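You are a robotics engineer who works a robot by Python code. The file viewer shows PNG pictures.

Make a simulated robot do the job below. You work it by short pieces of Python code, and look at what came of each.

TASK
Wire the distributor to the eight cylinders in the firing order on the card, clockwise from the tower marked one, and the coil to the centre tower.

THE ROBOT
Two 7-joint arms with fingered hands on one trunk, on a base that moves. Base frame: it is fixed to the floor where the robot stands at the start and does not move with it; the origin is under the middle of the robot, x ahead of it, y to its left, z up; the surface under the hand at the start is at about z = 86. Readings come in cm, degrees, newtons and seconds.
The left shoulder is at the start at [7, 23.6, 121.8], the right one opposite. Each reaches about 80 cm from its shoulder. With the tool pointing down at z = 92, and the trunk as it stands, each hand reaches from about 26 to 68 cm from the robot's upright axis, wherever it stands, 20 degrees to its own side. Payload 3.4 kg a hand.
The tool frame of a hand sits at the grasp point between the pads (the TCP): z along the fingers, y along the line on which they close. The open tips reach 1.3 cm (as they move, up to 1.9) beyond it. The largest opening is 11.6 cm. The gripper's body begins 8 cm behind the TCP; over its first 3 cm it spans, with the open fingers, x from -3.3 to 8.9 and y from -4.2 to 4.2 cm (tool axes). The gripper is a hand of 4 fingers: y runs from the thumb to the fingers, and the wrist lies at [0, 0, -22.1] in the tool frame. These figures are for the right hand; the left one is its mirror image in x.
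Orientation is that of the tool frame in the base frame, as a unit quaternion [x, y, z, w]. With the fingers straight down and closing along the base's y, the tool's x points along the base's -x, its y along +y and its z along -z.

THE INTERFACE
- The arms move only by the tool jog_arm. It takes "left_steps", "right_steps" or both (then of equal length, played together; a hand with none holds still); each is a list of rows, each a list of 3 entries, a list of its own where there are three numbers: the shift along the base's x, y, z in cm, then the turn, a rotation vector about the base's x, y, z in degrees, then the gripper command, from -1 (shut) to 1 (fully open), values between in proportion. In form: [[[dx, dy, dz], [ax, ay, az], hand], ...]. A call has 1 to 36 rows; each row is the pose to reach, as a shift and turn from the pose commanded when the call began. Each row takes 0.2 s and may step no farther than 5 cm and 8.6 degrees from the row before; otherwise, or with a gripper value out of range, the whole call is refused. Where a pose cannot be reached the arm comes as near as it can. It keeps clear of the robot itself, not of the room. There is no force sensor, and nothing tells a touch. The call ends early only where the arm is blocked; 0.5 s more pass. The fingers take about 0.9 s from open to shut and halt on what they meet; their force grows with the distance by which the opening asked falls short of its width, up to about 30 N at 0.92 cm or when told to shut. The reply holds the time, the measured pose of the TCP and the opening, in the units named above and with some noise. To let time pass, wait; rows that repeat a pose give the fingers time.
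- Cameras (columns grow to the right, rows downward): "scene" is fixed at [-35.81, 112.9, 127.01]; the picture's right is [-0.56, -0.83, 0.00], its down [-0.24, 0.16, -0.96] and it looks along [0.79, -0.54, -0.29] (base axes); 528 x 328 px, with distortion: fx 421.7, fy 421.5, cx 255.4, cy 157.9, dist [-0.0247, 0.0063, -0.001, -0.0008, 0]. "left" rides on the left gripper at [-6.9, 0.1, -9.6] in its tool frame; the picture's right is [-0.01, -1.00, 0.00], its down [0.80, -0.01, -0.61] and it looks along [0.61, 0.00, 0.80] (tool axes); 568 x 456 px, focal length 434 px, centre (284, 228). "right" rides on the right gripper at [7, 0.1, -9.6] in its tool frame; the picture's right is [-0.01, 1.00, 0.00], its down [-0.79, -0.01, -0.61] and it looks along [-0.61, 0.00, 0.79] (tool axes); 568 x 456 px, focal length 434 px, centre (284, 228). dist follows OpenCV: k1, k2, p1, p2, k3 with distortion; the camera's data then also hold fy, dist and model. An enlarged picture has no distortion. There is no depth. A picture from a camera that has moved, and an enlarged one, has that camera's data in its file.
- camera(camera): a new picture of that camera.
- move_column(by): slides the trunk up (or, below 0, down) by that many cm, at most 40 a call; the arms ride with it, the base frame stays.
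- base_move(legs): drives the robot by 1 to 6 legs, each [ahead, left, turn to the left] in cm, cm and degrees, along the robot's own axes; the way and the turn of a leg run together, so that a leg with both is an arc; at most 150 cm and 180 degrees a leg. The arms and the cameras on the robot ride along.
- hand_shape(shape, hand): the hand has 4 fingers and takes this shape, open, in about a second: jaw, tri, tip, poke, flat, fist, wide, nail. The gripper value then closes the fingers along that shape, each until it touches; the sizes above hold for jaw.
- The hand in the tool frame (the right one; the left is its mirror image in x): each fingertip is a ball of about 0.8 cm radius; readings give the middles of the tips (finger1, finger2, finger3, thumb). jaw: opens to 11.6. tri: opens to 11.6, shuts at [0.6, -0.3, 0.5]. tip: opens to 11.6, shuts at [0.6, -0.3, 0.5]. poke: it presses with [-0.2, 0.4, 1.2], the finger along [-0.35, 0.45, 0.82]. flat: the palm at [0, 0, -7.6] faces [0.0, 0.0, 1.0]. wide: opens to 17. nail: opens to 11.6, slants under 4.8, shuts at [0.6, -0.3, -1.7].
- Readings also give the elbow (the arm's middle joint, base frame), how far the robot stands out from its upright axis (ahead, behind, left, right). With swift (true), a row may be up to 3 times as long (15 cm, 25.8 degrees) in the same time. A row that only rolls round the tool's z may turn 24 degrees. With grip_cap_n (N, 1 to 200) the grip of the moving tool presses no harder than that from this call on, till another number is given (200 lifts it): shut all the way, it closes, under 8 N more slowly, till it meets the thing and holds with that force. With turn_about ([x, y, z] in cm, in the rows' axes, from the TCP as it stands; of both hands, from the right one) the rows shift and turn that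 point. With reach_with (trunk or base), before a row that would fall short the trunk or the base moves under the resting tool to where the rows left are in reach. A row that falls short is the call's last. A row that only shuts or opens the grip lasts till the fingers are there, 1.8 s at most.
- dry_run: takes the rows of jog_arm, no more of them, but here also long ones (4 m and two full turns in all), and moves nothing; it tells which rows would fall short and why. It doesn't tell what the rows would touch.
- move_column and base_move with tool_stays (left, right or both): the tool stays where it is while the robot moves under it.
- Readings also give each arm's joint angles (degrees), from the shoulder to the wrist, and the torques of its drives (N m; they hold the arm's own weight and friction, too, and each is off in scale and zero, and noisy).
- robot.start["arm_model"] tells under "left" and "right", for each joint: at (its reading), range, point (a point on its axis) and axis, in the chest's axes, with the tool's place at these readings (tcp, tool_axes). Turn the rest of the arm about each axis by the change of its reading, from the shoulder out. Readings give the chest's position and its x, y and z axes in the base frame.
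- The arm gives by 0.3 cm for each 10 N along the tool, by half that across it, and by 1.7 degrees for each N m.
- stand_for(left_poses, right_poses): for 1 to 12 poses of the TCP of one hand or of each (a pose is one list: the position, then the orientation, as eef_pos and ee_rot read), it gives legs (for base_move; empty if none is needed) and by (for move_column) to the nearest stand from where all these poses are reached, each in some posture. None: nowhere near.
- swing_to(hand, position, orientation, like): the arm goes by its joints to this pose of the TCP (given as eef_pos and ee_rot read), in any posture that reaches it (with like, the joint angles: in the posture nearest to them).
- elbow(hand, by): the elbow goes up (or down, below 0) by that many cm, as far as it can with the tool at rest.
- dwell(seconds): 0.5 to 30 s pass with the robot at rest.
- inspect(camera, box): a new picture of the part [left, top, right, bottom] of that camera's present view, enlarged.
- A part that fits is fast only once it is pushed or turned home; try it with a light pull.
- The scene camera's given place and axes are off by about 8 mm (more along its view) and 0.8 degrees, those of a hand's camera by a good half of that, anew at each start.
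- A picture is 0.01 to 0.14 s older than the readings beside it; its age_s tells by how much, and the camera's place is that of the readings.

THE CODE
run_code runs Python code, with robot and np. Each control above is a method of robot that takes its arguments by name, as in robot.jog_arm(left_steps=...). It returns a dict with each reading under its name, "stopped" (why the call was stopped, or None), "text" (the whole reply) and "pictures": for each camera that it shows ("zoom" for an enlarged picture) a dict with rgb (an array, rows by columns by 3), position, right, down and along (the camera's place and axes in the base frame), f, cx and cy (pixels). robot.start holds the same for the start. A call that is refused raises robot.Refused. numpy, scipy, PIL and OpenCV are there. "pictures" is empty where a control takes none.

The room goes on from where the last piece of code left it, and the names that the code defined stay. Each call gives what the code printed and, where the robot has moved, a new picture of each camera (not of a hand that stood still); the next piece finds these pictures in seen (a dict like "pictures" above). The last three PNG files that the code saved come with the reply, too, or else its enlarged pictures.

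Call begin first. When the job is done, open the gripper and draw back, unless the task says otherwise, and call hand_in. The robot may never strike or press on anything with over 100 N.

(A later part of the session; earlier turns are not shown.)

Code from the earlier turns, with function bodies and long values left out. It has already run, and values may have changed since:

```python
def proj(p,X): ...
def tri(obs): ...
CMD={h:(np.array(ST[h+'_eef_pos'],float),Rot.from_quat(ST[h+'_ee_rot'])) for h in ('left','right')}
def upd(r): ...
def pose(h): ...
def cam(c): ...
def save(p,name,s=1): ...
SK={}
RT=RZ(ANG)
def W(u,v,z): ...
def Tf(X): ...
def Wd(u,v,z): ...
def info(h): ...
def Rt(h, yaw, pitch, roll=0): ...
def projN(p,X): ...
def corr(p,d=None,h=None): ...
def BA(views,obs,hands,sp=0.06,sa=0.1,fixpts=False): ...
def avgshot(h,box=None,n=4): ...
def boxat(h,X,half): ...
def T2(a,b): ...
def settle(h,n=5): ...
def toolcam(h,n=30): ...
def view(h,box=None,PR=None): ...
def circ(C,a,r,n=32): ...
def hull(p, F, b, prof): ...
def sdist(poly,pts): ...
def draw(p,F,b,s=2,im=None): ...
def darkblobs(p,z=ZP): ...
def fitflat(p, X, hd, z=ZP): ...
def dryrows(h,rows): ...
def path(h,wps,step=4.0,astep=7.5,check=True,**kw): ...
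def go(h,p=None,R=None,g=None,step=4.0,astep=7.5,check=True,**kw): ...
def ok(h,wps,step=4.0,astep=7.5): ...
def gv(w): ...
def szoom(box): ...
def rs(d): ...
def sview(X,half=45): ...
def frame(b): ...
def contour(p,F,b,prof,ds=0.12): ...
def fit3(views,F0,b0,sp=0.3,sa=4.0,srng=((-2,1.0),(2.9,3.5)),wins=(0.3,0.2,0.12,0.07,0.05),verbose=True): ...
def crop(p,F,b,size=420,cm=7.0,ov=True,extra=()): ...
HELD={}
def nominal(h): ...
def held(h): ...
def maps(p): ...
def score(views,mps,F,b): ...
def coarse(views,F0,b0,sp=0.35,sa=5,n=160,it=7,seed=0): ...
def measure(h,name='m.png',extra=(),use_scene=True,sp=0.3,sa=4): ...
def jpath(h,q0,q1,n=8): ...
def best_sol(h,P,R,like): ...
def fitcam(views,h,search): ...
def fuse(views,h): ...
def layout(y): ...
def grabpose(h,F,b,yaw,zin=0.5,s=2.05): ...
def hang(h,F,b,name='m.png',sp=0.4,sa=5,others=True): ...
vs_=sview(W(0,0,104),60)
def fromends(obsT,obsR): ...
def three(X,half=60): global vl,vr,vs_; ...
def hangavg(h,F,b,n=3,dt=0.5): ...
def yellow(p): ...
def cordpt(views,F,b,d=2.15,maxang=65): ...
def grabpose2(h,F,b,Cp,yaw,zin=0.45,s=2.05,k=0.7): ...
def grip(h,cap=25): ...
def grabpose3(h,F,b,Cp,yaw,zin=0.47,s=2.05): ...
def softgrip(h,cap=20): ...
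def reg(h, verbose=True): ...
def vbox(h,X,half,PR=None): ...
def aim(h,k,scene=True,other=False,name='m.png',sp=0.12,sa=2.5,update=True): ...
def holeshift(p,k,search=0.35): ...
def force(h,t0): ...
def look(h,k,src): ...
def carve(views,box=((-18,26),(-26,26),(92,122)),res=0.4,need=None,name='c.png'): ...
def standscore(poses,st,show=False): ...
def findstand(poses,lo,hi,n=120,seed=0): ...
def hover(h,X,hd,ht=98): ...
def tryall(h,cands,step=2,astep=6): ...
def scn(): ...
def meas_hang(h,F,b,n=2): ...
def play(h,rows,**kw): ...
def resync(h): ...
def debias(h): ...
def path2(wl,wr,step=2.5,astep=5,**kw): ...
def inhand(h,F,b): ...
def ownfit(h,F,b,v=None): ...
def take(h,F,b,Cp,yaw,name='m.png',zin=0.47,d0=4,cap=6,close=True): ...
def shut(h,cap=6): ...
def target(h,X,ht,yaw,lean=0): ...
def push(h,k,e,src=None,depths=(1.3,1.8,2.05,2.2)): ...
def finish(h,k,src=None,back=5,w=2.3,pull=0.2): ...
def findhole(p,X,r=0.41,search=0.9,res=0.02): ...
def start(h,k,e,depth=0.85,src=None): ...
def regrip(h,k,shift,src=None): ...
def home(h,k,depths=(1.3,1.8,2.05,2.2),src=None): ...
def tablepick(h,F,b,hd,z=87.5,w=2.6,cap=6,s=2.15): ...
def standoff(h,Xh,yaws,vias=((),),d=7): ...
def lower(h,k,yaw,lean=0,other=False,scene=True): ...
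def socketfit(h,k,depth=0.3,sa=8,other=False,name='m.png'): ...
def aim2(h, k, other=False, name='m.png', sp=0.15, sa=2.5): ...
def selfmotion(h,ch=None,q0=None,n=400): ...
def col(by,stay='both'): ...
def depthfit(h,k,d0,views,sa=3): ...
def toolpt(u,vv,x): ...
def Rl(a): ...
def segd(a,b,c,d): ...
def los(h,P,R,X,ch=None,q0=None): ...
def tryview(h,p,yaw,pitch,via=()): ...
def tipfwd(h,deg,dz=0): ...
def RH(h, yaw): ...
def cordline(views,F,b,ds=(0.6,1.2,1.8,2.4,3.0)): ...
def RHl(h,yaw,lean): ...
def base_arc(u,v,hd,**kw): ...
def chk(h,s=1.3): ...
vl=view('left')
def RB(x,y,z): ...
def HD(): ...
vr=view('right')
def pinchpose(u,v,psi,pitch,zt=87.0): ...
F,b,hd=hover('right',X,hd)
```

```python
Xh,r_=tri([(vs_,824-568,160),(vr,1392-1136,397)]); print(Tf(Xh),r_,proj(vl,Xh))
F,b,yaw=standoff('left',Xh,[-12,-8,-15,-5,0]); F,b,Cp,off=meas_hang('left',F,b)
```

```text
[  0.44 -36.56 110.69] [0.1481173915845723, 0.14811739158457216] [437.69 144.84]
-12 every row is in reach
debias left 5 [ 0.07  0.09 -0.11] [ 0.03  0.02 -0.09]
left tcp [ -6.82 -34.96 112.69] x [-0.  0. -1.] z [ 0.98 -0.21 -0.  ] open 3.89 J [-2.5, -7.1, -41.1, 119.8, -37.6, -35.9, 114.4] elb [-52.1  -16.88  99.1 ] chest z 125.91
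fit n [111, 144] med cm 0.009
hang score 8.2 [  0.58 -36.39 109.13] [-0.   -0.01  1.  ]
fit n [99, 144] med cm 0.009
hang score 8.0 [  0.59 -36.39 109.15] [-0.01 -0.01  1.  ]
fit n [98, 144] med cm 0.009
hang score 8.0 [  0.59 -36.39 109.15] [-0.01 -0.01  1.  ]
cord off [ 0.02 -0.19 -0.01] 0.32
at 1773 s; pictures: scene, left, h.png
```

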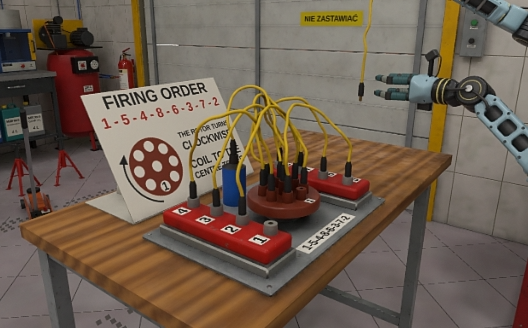

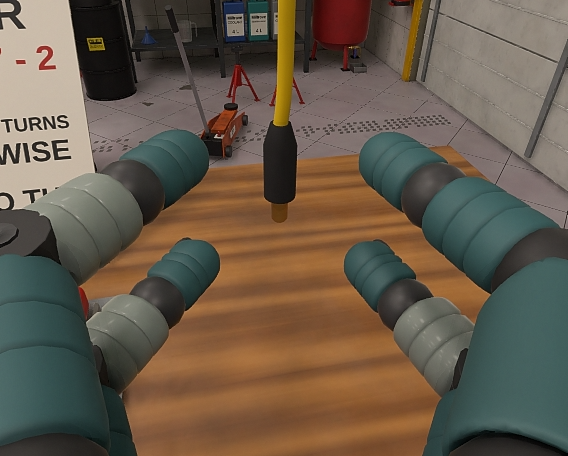

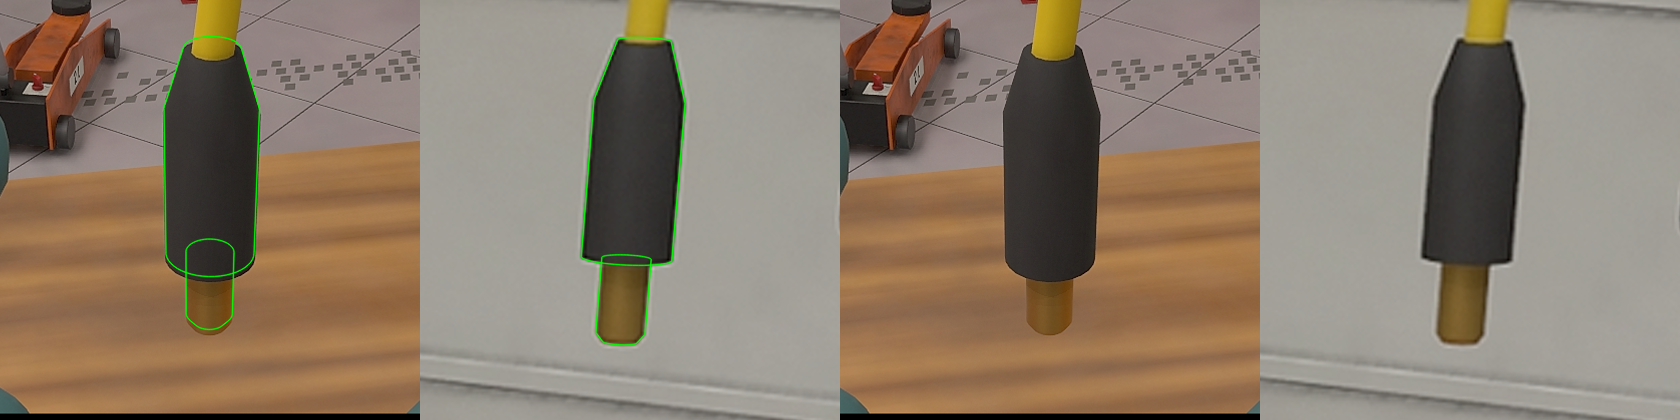

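```python
take('left',F,b,Cp,yaw,zin=0.43,close=False)
```

```text
planned [1.9  0.   0.43] own [ 1.83 -0.05 -0.07]
own+scene [ 1.83 -0.05 -0.05]
at 1777 s; pictures: scene, left, m.png
```

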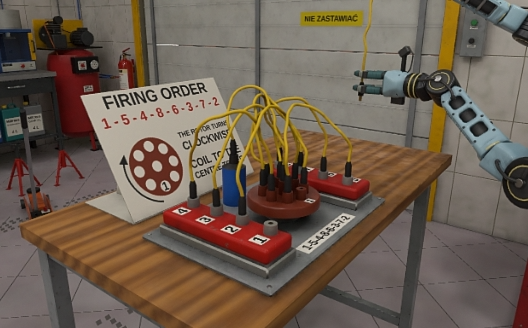

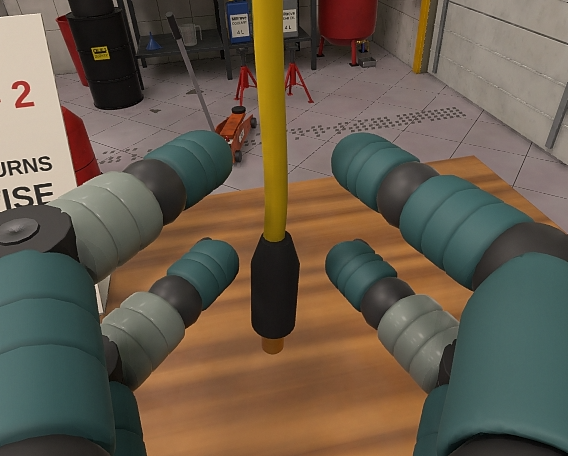

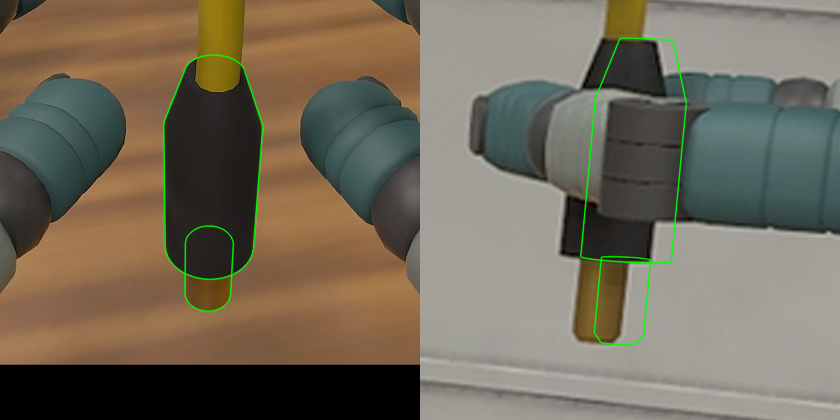

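```python
ims=[]
for i in range(4):
    upd(robot.dwell(seconds=0.7)); F1,b1,v=ownfit('left',F,b); s1=sview(F+b,44); P,R=CMD['left']
    print(inhand('left',F1,b1),R.inv().apply(pose('left')[0]-P)); ims.append(np.vstack([crop(v,F,b,size=360),crop(s1,F,b,size=360)]))
save(np.hstack(ims),'m.png'); info('left')
```

```text
(array([1.83, 0.03, 0.42]), array([-1.  , -0.02, -0.01])) [ 0.13  0.1  -0.01]
(array([1.81, 0.09, 0.25]), array([-1.  , -0.03, -0.01])) [ 0.13  0.1  -0.01]
(array([1.82, 0.08, 0.1 ]), array([-1.  , -0.03, -0.  ])) [ 0.13  0.1  -0.01]
(array([1.81, 0.1 , 0.16]), array([-1.  , -0.03, -0.  ])) [ 0.13  0.1  -0.01]
left tcp [  0.18 -36.32 112.98] x [-0.    0.05 -1.  ] z [ 0.98 -0.2  -0.01] open 2.68 J [15.9, -6.3, -41.6, 104.2, -36.0, -38.9, 123.0] elb [-43.84 -15.36 100.44] chest z 126.09
at 1782 s; pictures: scene, m.png
```

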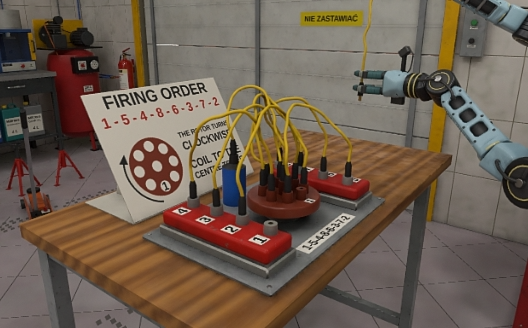

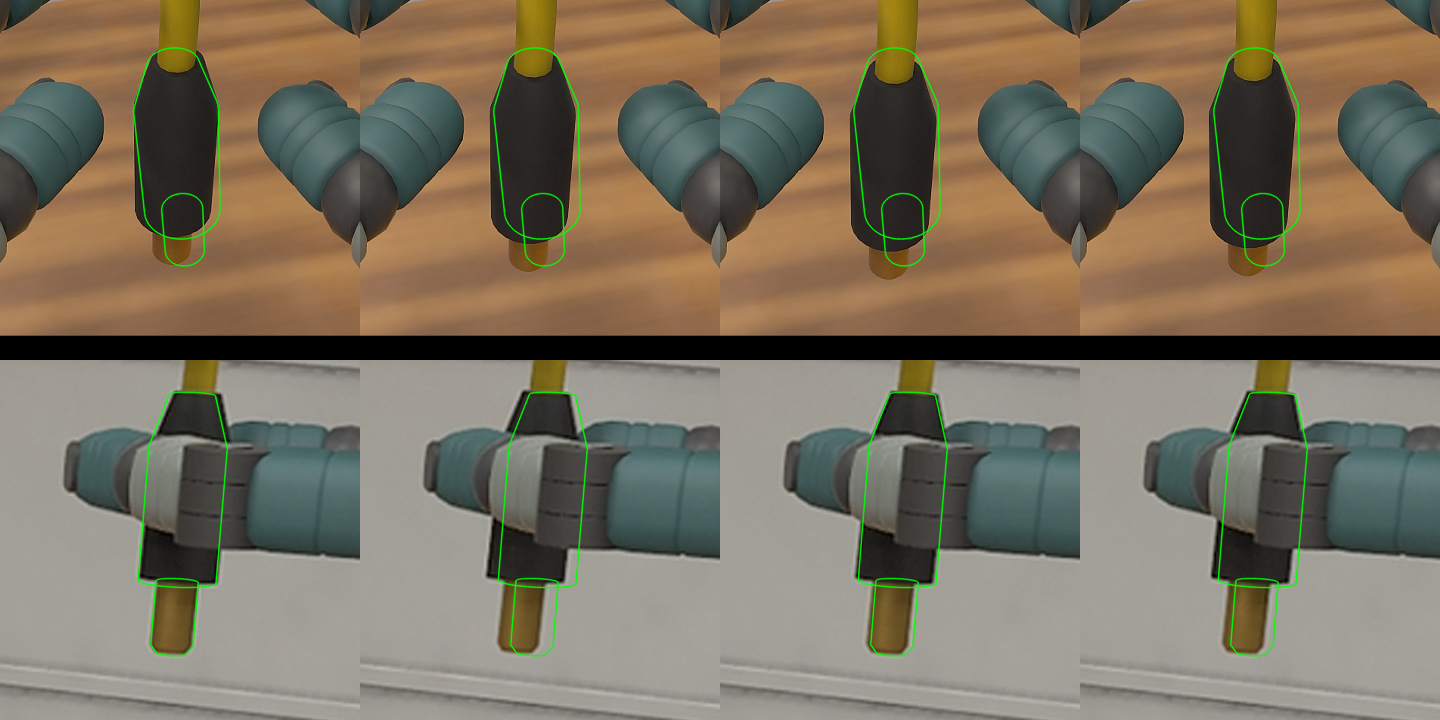

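```python
upd(robot.dwell(seconds=6)); chk('right'); ims=[]
for i in range(3):
    upd(robot.dwell(seconds=0.45)); F1,b1,v=ownfit('left',F,b); s1=sview(F+b,44); P,R=CMD['left']
    print(inhand('left',F1,b1)); ims.append(np.vstack([crop(v,F,b,size=360),crop(s1,F,b,size=360)]))
save(np.hstack(ims),'m.png'); three(F,70)
```

```text
own [-2.67  0.06  0.81] [ 1.    0.07 -0.04]
gap plug 2.49 gap cord 1.68 mid 0.14
Traceback (most recent call last):
  File "code339", line 3, in <module>
    upd(robot.dwell(seconds=0.45)); F1,b1,v=ownfit('left',F,b); s1=sview(F+b,44); P,R=CMD['left']
        ~~~~~~~~~~~^^^^^^^^^^^^^^
Refused: 0.45 is not a number from 0.5 to 30
at 1789 s; pictures: scene, 4140_zoom.png
```

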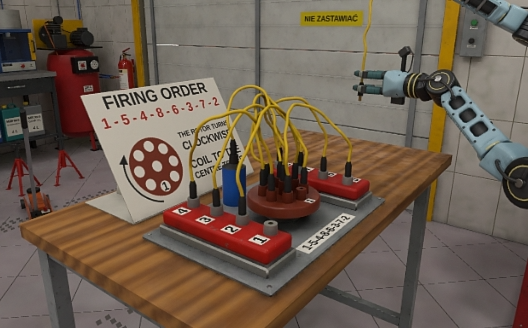

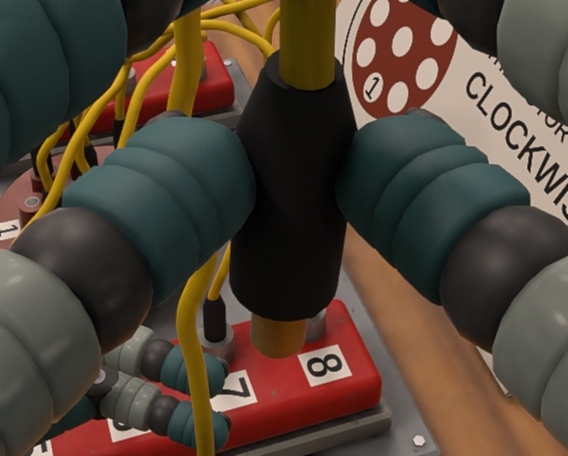

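```python
ims=[]
for i in range(3):
    upd(robot.dwell(seconds=0.5)); F1,b1,v=ownfit('left',F,b); s1=sview(F+b,44); P,R=CMD['left']
    print(inhand('left',F1,b1)); ims.append(np.vstack([crop(v,F,b,size=360),crop(s1,F,b,size=360)]))
save(np.hstack(ims),'m.png'); three(F,70)
```

```text
(array([1.81, 0.1 , 0.15]), array([-1.  , -0.03, -0.  ]))
(array([1.8 , 0.1 , 0.14]), array([-1.  , -0.03, -0.  ]))
(array([1.81, 0.1 , 0.15]), array([-1.  , -0.03, -0.  ]))
at 1790 s; pictures: scene, m.png, h.png
```

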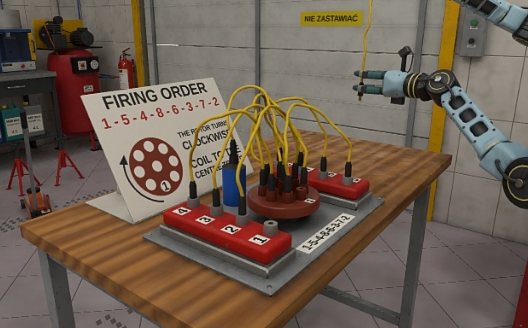

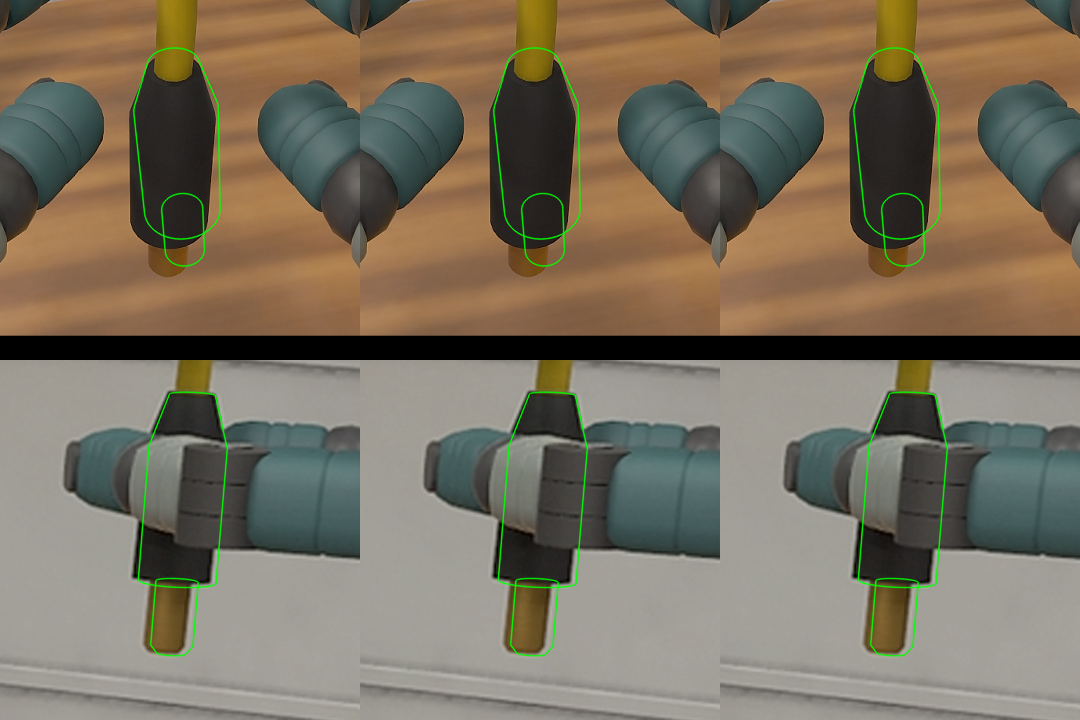

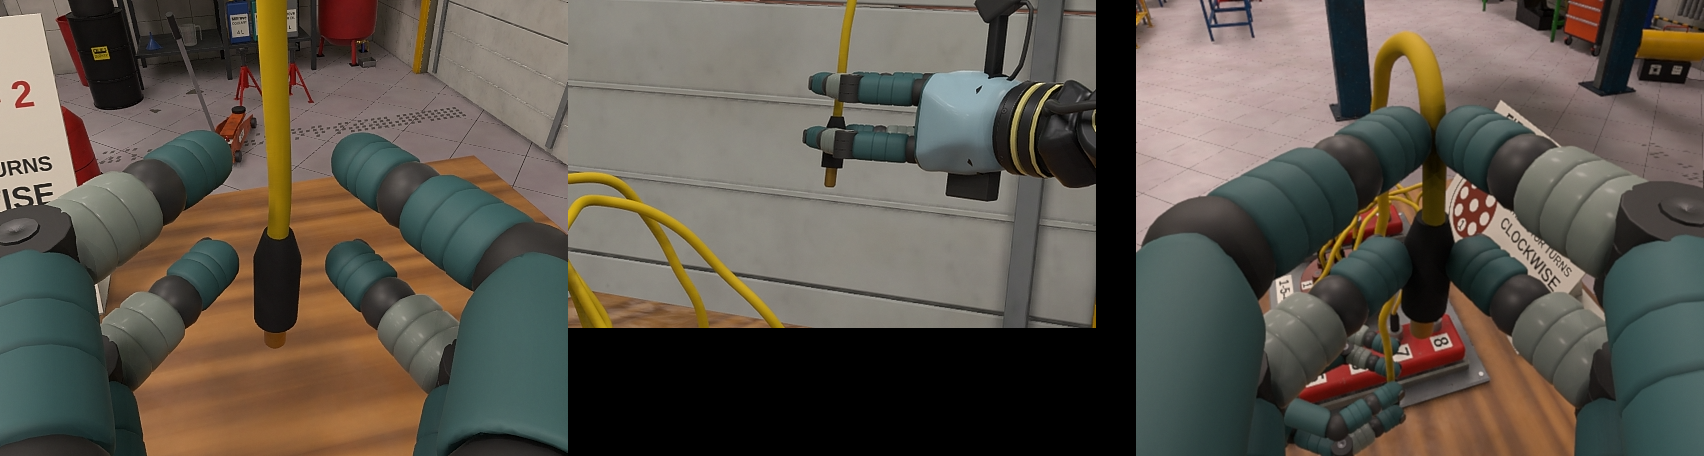

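```python
P,R=CMD['left']; P2=P+R.apply([-0.1,0.1,-0.14]); go('left',P2,R); upd(robot.dwell(seconds=2.5))
F1,b1,v=ownfit('left',F1,b1); print(inhand('left',F1,b1)); HELD['left']=(R.inv().apply(F1-P2),R.inv().apply(b1))
a,im=shut('left'); save(np.hstack(im),'m.png'); chk('left')
```

```text
(array([ 1.91, -0.02,  0.27]), array([-1.  , -0.03, -0.01]))
gap plug 2.52 gap cord 2.0 mid -0.07
after [1.94 0.03 0.77] [-1.   -0.    0.06]
own [ 2.7  -0.05  0.53] [-1.    0.02  0.04]
gap plug 2.52 gap cord 2.06 mid -0.07
at 1796 s; pictures: scene, left, m.png
```

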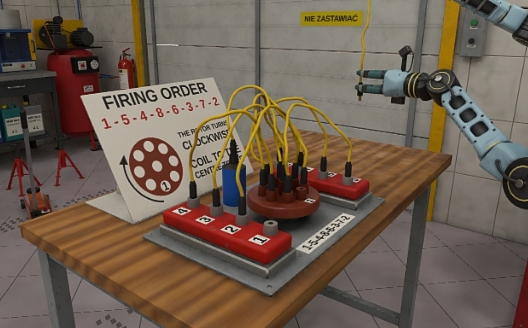

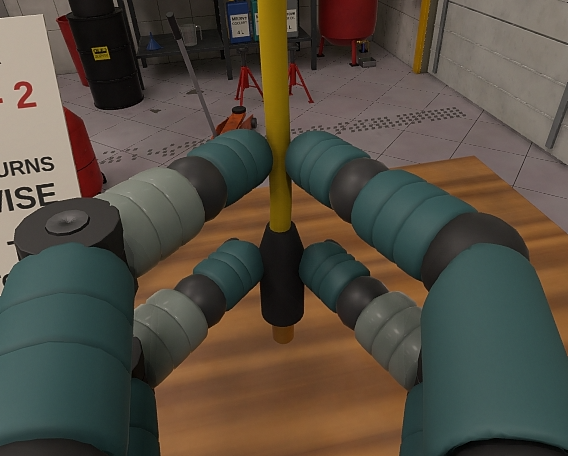

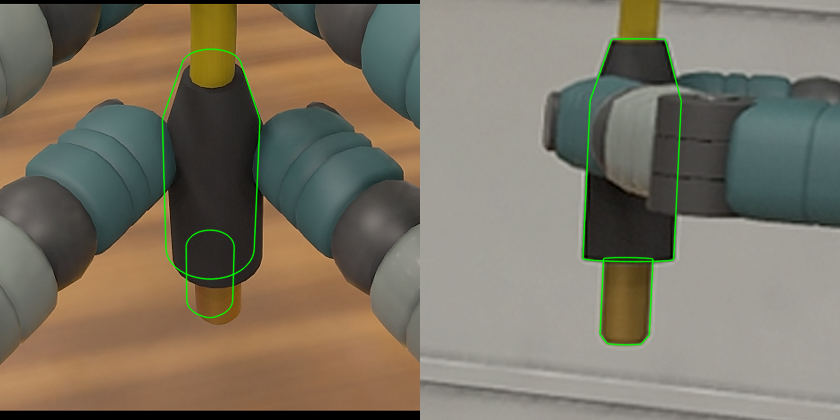

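```python
go('left',g=gv(2.6)); P,R=CMD['left']; go('left',P+R.apply([0,0,0.17]),R); upd(robot.dwell(seconds=6))
for i in range(2):
    upd(robot.dwell(seconds=0.5)); F1,b1,v=ownfit('left',F1,b1); print(inhand('left',F1,b1))
P,R=CMD['left']; HELD['left']=(R.inv().apply(F1-P),R.inv().apply(b1))
a,im=shut('left'); save(np.hstack(im),'m.png'); chk('left')
```

```text
(array([1.86, 0.09, 0.27]), array([-1.  , -0.03, -0.01]))
(array([1.86, 0.09, 0.27]), array([-1.  , -0.03, -0.01]))
gap plug 2.69 gap cord 1.92 mid 0.01
after [1.93 0.   0.51] [-1.    0.04  0.06]
own [ 2.67 -0.04  0.28] [-1.    0.04  0.07]
gap plug 2.6 gap cord 2.01 mid 0.05
at 1808 s; pictures: scene, m.png
```

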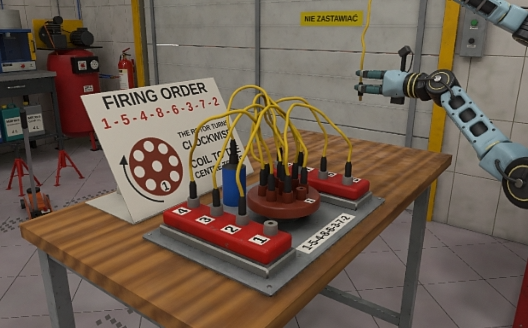

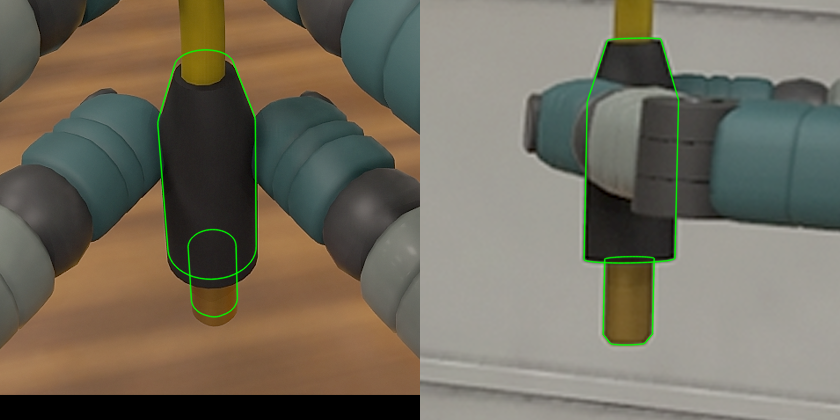

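```python
wl=[(W(1,-30,126),Rt('left',-13,90)),(W(2,-23,139),Rt('left',-17,90))]
wr=[(W(0,-47,127),Rt('right',64,90)),(W(1.5,-37.5,113.5),Rt('right',55,90))]
print(ok('left',wl,2.5,5),ok('right',wr,2.5,5))
path2(wl,wr,step=1.5,astep=3); chk('left'); info('right'); three(W(3,-30,118),80)
```

```text
(True, 'every row is in reach') (True, 'every row is in reach')
own [ 2.64 -0.02  0.28] [-1.    0.04  0.05]
gap plug 2.6 gap cord 2.01 mid 0.05
right tcp [  1.59 -37.57 113.58] x [ 0. -0.  1.] z [0.57 0.82 0.  ] open 0.01 J [40.3, 56.0, -52.8, 109.0, 126.4, -3.9, 27.6] elb [-32.12 -77.97 113.96] chest z 125.94
at 1814 s; pictures: scene, right, left, h.png
```

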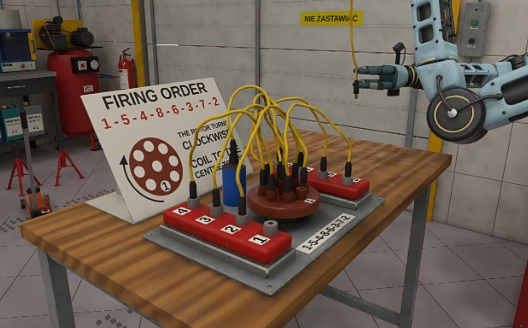

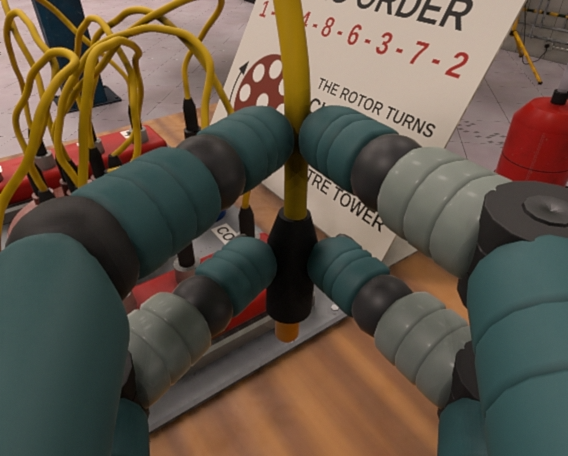

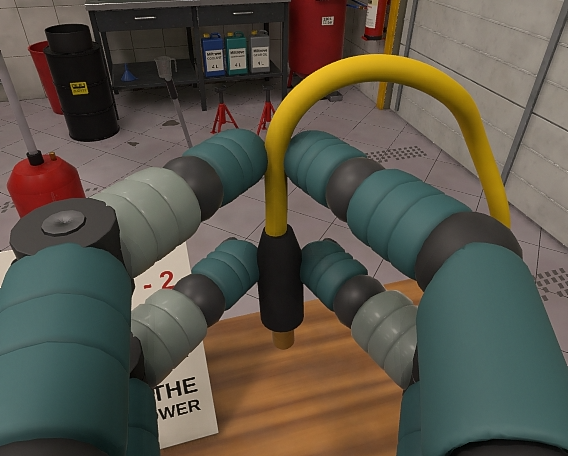

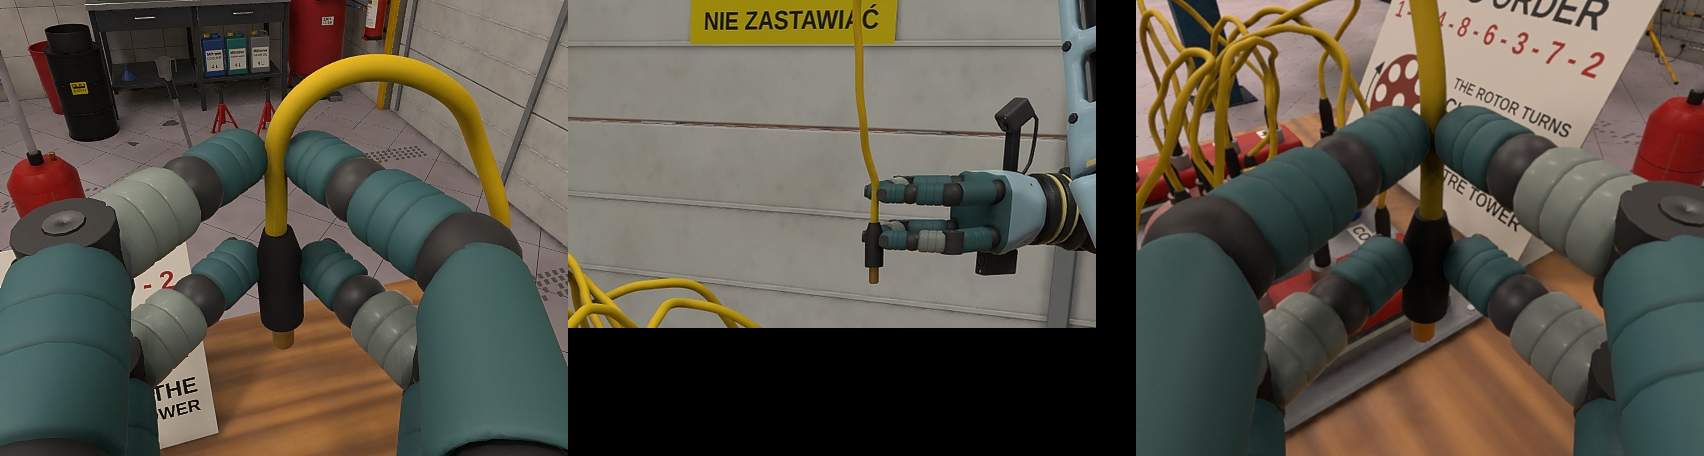

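```python
go('right',g=gv(4)); P,R=CMD['right']; go('right',P-R.apply([0,0,7]),R,step=1.5)
go('right',W(-4.5,-43,109),Rt('right',48,108),step=2,astep=4)
upd(robot.dwell(seconds=14)); chk('left'); info('right'); three(W(3,-32,112),70)
```

```text
own [ 2.62 -0.02  0.26] [-1.    0.04  0.05]
gap plug 2.6 gap cord 2.01 mid 0.05
right tcp [ -4.36 -43.08 109.04] x [-0.21 -0.23  0.95] z [0.64 0.71 0.31] open 4.06 J [-9.8, 21.5, -5.2, 111.8, 132.4, -28.3, -15.6] elb [-47.63 -68.18 100.54] chest z 125.9
at 1832 s; pictures: scene, right, left, h.png
```

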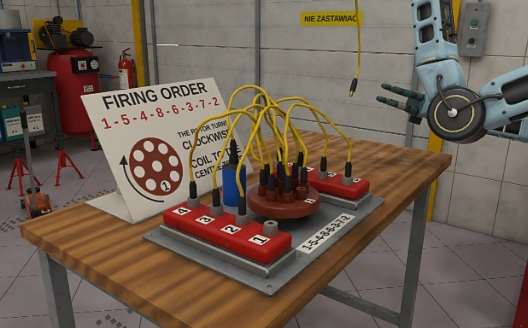

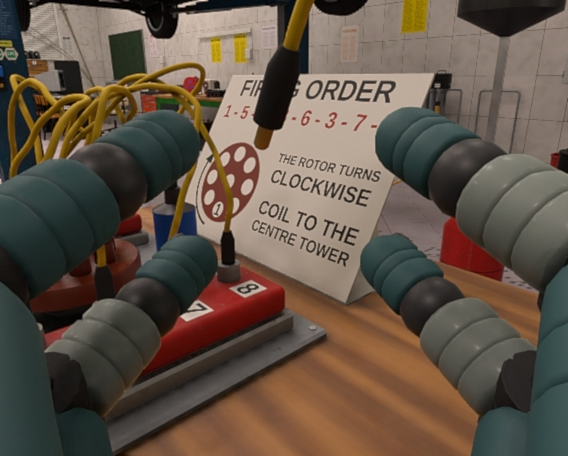

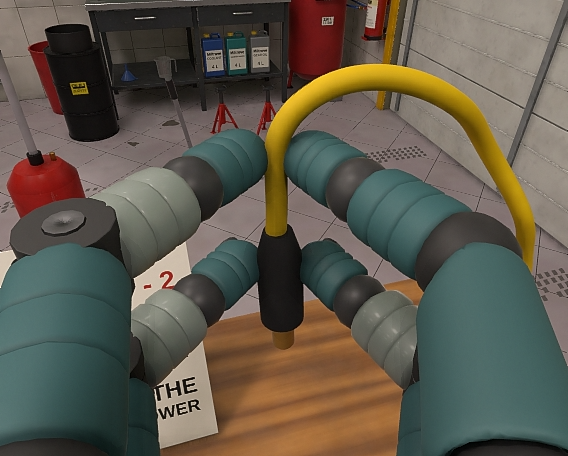

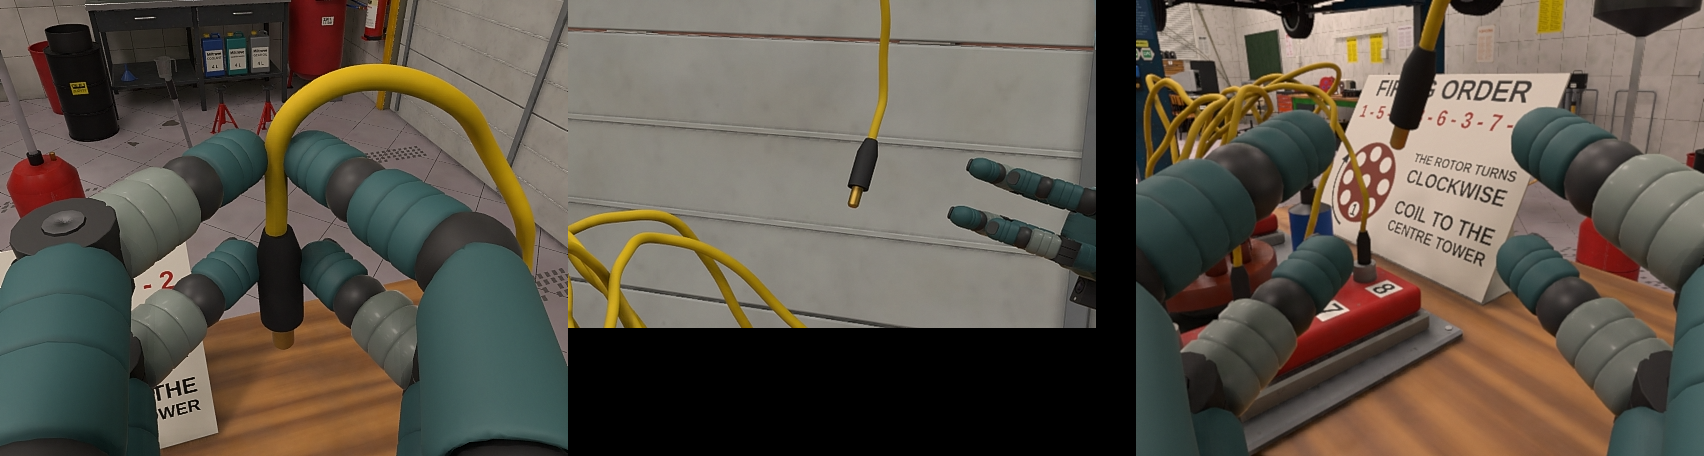

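```python
Xr,r1=tri([(vs_,872-568,140),(vr,1426-1136,50)]); Xf,r2=tri([(vs_,858-568,188),(vr,1404-1136,122)]); print(Tf(Xr),r1,Tf(Xf),r2,np.linalg.norm(Xr-Xf))
b=(Xr-Xf)/np.linalg.norm(Xr-Xf); F=Xf; print(RT.inv().apply(b))
F,b=hang('right',F,b,sp=0.4,sa=5,name='h.png')
yaw=45; Pg,Rg,zg=grabpose('right',F,b,yaw,0.4); print(ok('right',[(Pg-zg*9,Rg),(Pg,Rg)],2,5))
for dd in (9,8,7.5,7): go('right',Pg-zg*dd,Rg,step=2,astep=4)
debias('right'); upd(robot.dwell(seconds=2)); info('right')
F,b,Cp,off=meas_hang('right',F,b,3)
```

```text
[  2.06 -35.94 113.55] [0.1232827889892647, 0.12328278898926251] [  2.12 -34.32 110.39] [0.06387798740043339, 0.06387798740037813] 3.550955873175413
[-0.02 -0.46  0.89]
fit n [96, 134] med cm 0.009
hang score 8.9 [  2.16 -34.3  110.47] [-0.01 -0.45  0.89]
(True, 'every row is in reach')
debias right 7 [ 0.08 -0.06  0.09] [ 0.05  0.06 -0.01]
right tcp [ -3.29 -40.5  111.7 ] x [-0.01 -0.45  0.89] z [0.75 0.59 0.31] open 4.06 J [-7.1, 21.6, -13.6, 117.6, 135.9, -9.0, -3.4] elb [-46.71 -67.87 100.55] chest z 125.94
fit n [130, 134] med cm 0.011
hang score 9.1 [  2.21 -34.36 110.39] [-0.01 -0.45  0.89]
fit n [127, 134] med cm 0.011
hang score 9.2 [  2.21 -34.36 110.4 ] [-0.01 -0.45  0.89]
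fit n [131, 134] med cm 0.011
hang score 9.3 [  2.21 -34.35 110.39] [-0.01 -0.45  0.89]
cord off [-0.07  0.05  0.02] 0.24
at 1839 s; pictures: scene, right, h.png
```

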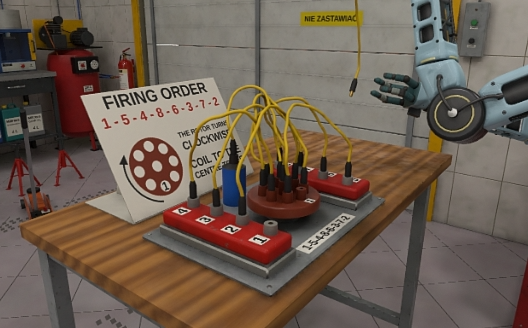

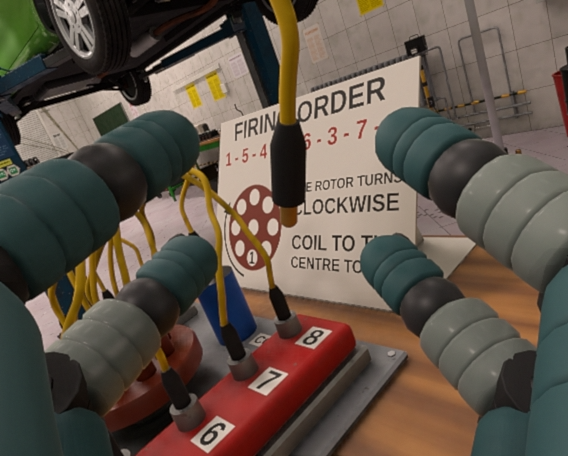

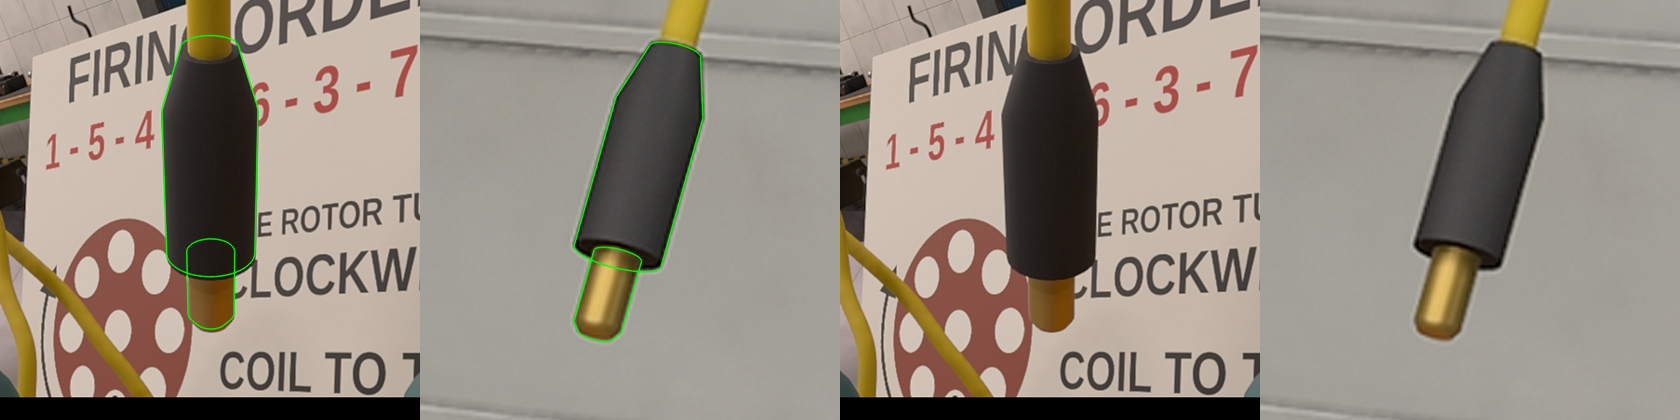

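```python
take('right',F,b,F+5.85*b,yaw,zin=0.38,close=False)
upd(robot.dwell(seconds=2)); F1,b1,v=ownfit('right',F,b); print(inhand('right',F1,b1))
```

```text
planned [-1.9  -0.    0.38] own [-1.85  0.03  0.29]
own+scene [-1.89  0.03  0.38]
(array([-1.86,  0.03,  0.29]), array([ 1.  , -0.  , -0.01]))
at 1845 s; pictures: scene, right, m.png
```

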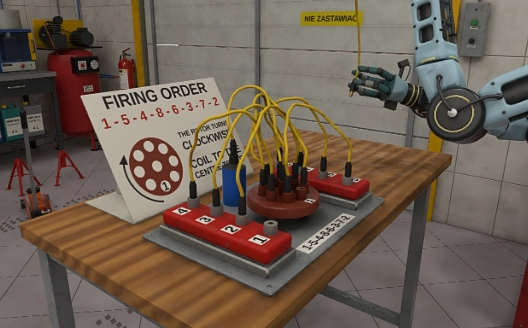

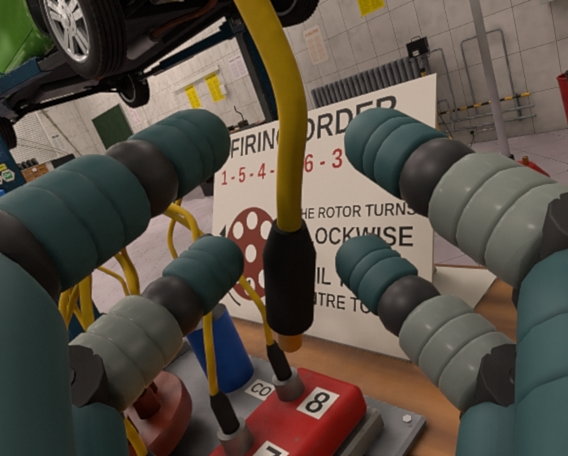

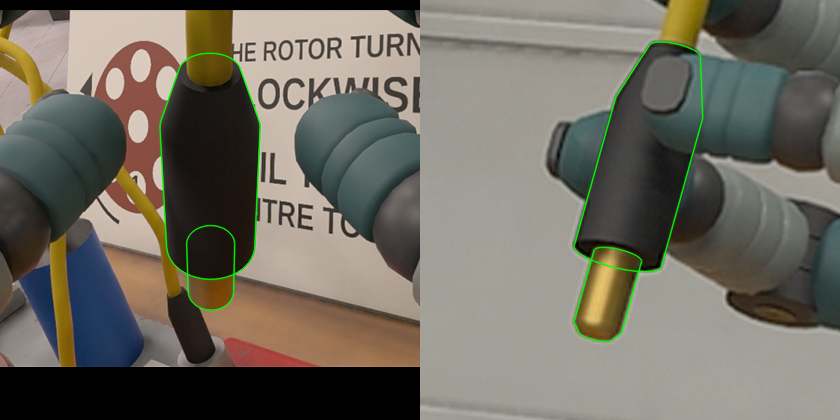

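```python
P,R=CMD['right']; go('right',P-R.apply([0,0,0.04]),R); upd(robot.dwell(seconds=1))
a,im=shut('right'); save(np.hstack(im),'m.png'); chk('right'); chk('left')
```

```text
gap plug 2.72 gap cord 1.98 mid 0.12
after [-1.92  0.05  0.54] [1.   0.04 0.01]
own [-2.65  0.02  0.42] [1.   0.04 0.01]
gap plug 2.73 gap cord 1.91 mid 0.12
own [ 2.64 -0.02  0.27] [-1.    0.04  0.05]
gap plug 2.6 gap cord 2.01 mid 0.05
at 1849 s; pictures: scene, right, m.png
```

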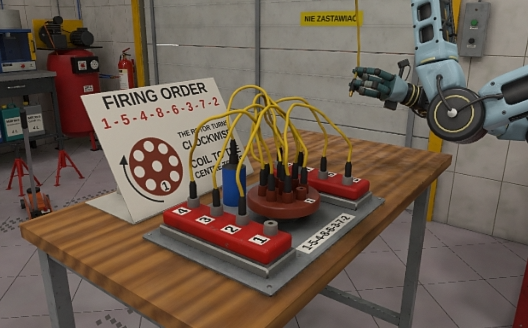

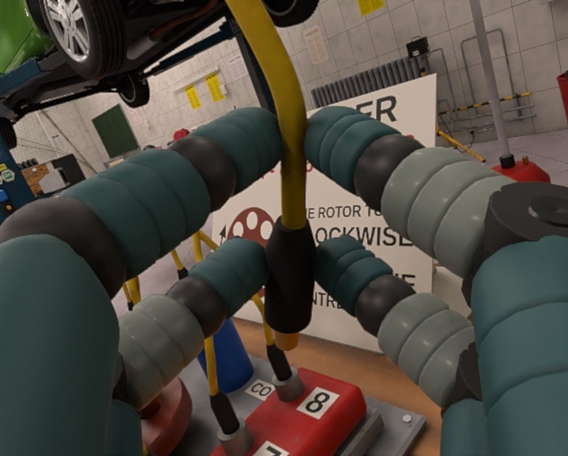

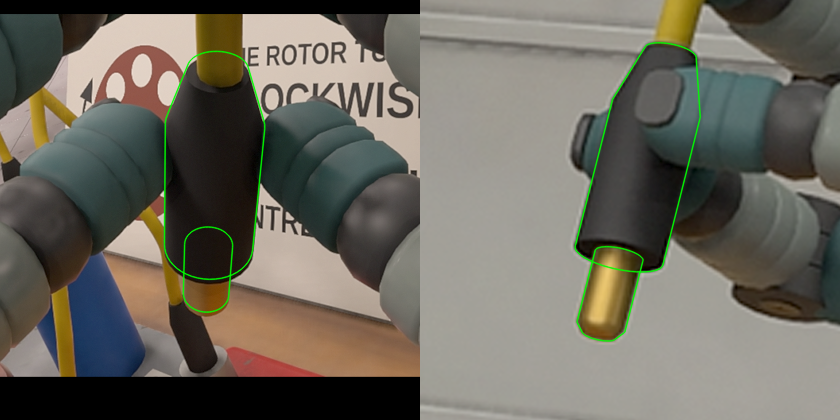

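```python
go('right',g=gv(2.6)); P2,R2=tipfwd('right',-2.5,0.08); go('right',P2,R2); upd(robot.dwell(seconds=6))
for i in range(2):
    upd(robot.dwell(seconds=0.5)); F1,b1,v=ownfit('right',F,b); print(inhand('right',F1,b1))
P,R=CMD['right']; HELD['right']=(R.inv().apply(F1-P),R.inv().apply(b1))
a,im=shut('right'); save(np.hstack(im),'m.png'); chk('right'); upd(robot.dwell(seconds=2)); chk('right')
```

```text
(array([-1.9 ,  0.01,  0.24]), array([ 1.  , -0.  ,  0.03]))
(array([-1.9 ,  0.01,  0.25]), array([ 1.  , -0.  ,  0.03]))
gap plug 2.66 gap cord 2.01 mid 0.04
after [-1.92  0.04  0.39] [0.99 0.05 0.12]
own [-2.65  0.    0.24] [0.99 0.05 0.11]
gap plug 2.66 gap cord 2.01 mid 0.04
own [-2.67 -0.01  0.24] [0.99 0.05 0.11]
gap plug 2.66 gap cord 2.01 mid 0.04
at 1863 s; pictures: scene, right, m.png
```

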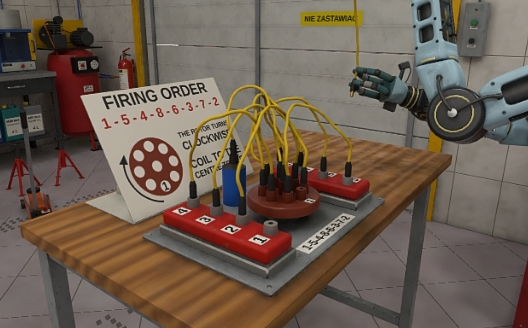

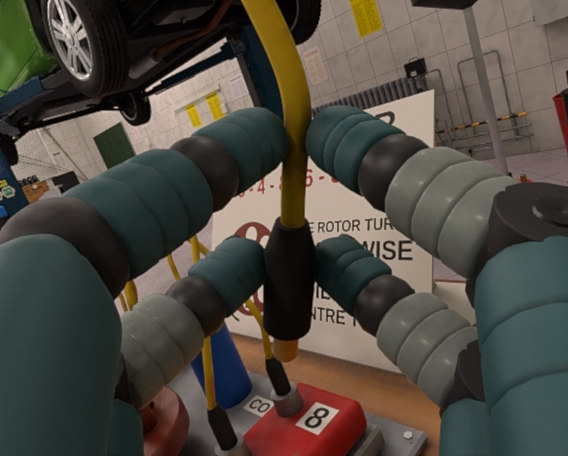

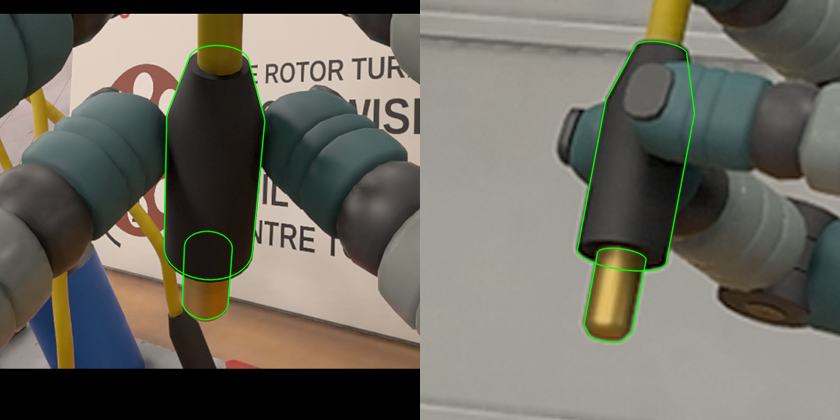

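```python
poses=[('right','Shi',*target('right',SK['S']+Wd(-4,0,0),8,3,1)),('right','S',*target('right',SK['S'],-2,3,1)),
('left','hold',W(-6,13,120),RH('left',-20)),('left','c1',*target('left',SK['c1'],-2,-25,1)),('left','c1hi',*target('left',SK['c1'],8,-25,1)),
('right','back',W(-15,-3,103),Rt('right',50,88))]
st=findstand(poses,[-68,-10,121,-20],[-55,15,130,10],n=75)
for s_ in ([-64,2,126,-5],[-63,5,126,-8],[-65,0,126,0]):
    print(s_,standscore(poses,s_,True))
```

```text
[-66.  15. 128.  -3.] 17.5
   right Shi [ -6.  -8. -13. 110. -26. -10. 104.] 0.0 15 [-60.1   -4.71 100.57]
   right S [  2.  -8. -10.  83.  16.  10.  63.] 0.0 15 [-56.17  -5.17 100.81]
   left hold [ 17.   1. -30. 114. -20. -38. 113.] 0.0 24 [-47.17  36.34 102.34]
   left c1 [ -0.   2. -23.  88.  14.   5.  76.] 0.0 25 [-54.82  37.94 100.41]
   left c1hi [  0.   2. -22. 107.  -3. -14.  93.] 0.0 25 [-54.55  37.91 100.43]
   right back [ -4.  18.   3. 103.  99. -54.  13.] 0.0 41 [-59.54 -17.64 101.57]
   right Shi [  4.  -6. -40. 101. -73. -33. 152.] 0.0 17 [-54.72 -18.06  99.23]
   right S [  4. -20. -22.  75.  45.  20.  26.] 0.0 3 [-54.23 -12.42 100.85]
   left hold [  7.  13.  -8. 130.  11. -40.  94.] 0.0 14 [-48.85  30.12  99.86]
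   left c1 [ -9.  28. -17. 102.  31.   8.  80.] 0.0 42 [-55.13  36.92 101.4 ]
   left c1hi [ -9.  25.  -8. 120.  29. -12.  83.] 0.0 24 [-55.53  35.92 100.93]
   right back [  3.  26. -28. 111.  87. -24.  30.] 0.0 33 [-56.41 -33.48 101.06]
[-64, 2, 126, -5] 5.500169398217851
   right Shi [ -1.  -8. -36. 104. -70. -26. 145.] 0.0 15 [-56.88 -14.38  99.12]
   right S [  1. -19. -21.  78.  36.  15.  33.] 0.0 4 [-55.15  -9.92 100.61]
   left hold [  4.  11. -10. 134.   3. -41.  98.] 0.0 10 [-47.84  31.36  99.38]
   left c1 [-14.  21. -13. 106.  24.   6.  81.] 0.0 38 [-55.21  37.1  100.47]
   left c1hi [-14.  19.  -6. 124.  20. -14.  85.] 0.0 20 [-55.21  36.33 100.19]
   right back [  1.  23. -23. 111.  90. -32.  25.] 0.0 33 [-57.94 -29.64 100.5 ]
[-63, 5, 126, -8] 5.55945059335158
   right Shi [  6.  -4. -39. 101. -75. -38. 154.] 0.0 18 [-53.28 -19.96  99.23]
   right S [  4. -20. -19.  75.  47.  22.  23.] 0.0 3 [-53.71 -13.61 100.86]
   left hold [ 12.  14. -12. 123.  15. -38.  93.] 0.0 21 [-49.73  29.52 100.64]
   left c1 [  2.  32. -27.  96.  39.  10.  79.] 0.0 48 [-54.97  36.86 102.3 ]
   left c1hi [ -1.  28. -14. 113.  35. -11.  80.] 0.0 31 [-55.77  35.57 101.52]
   right back [  3.  32. -30. 113.  84. -16.  36.] 0.0 31 [-54.33 -37.18 102.31]
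[-65, 0, 126, 0] 5.739636899299291
at 1863 s; pictures: none, as the robot has not moved
```

```python
poses[0]=('right','Shi',*target('right',SK['S']+Wd(-4,0,0),8,6,1)); poses[1]=('right','S',*target('right',SK['S'],-2,6,1))
st=findstand(poses,[-68,5,121,-20],[-57,25,131,10],n=75)
for s_ in ([-64,15,126,-5],[-63,18,126,-8],[-65,14,126,0]):
    print(s_,standscore(poses,s_,True))
```

```text
[-65.  17. 127.  -3.] 24.4
   right Shi [ -6.  -1. -12. 114. -12. -12.  96.] 0.0 22 [-59.7   -6.53  99.44]
   right S [  1.  -1. -11.  87.  16.   7.  70.] 0.0 22 [-56.21  -6.6   99.66]
   left hold [ 19.  -0. -33. 112. -23. -40. 115.] 0.0 23 [-46.11  37.3  102.01]
   left c1 [ -0.  -1. -23.  89.  10.   4.  77.] 0.0 22 [-54.92  37.97  99.64]
   left c1hi [  1.   0. -24. 107.  -8. -15.  96.] 0.0 23 [-54.12  38.43  99.7 ]
   right back [ -5.  18.   7. 104.  99. -56.  14.] 0.0 40 [-59.37 -16.44 100.89]
   right Shi [ -6.  -2. -16. 115. -18. -14. 101.] 0.0 21 [-59.36  -7.33  98.57]
   right S [ -0.  -5. -13.  89.  11.   6.  71.] 0.0 18 [-56.31  -6.52  98.81]
   left hold [ 16.   2. -30. 120. -20. -43. 112.] 0.0 24 [-45.36  36.51 100.44]
   left c1 [ -5.   2. -20.  97.   8.   2.  80.] 0.0 25 [-55.14  37.75  98.56]
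   left c1hi [ -3.   3. -21. 114.  -6. -17.  95.] 0.0 26 [-53.91  38.26  98.6 ]
   right back [ -5.  19.   2. 107.  98. -53.  17.] 0.0 37 [-59.44 -18.42 100.06]
[-64, 15, 126, -5] 20.58180221155927
   right Shi [ -6.   1. -16. 115.  -8. -14.  95.] 0.0 24 [-59.5   -6.35  98.5 ]
   right S [  1.   0. -15.  90.  16.   5.  71.] 0.0 23 [-56.36  -6.21  98.7 ]
   left hold [ 15.   1. -32. 120. -27. -45. 116.] 0.0 24 [-43.85  37.94 100.26]
   left c1 [ -9.  -3. -18.  98.   2.   2.  80.] 0.0 20 [-54.99  38.04  98.72]
   left c1hi [ -6.  -0. -22. 115. -16. -18. 101.] 0.0 23 [-53.37  39.26  98.58]
   right back [ -3.  19.   3. 104.  99. -58.  16.] 0.0 40 [-59.19 -15.72 100.1 ]
[-63, 18, 126, -8] 22.14365864919185
   right Shi [ -8.  -3. -12. 117. -21. -14. 103.] 0.0 20 [-59.31  -7.67  98.6 ]
   right S [-2. -6. -8. 91.  8.  6. 72.] 0.0 17 [-56.32  -6.51  98.77]
   left hold [ 21.   1. -33. 113. -17. -41. 112.] 0.0 24 [-46.33  36.33 101.32]
   left c1 [  1.   3. -25.  91.  13.   2.  78.] 0.0 26 [-55.17  37.65  98.74]
   left c1hi [  3.   3. -25. 108.  -1. -17.  94.] 0.0 26 [-54.17  37.89  98.88]
   right back [ -9.  19.   7. 110.  98. -51.  17.] 0.0 34 [-59.48 -19.02 100.12]
[-65, 14, 126, 0] 19.443701640833183
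at 1863 s; pictures: none, as the robot has not moved
```

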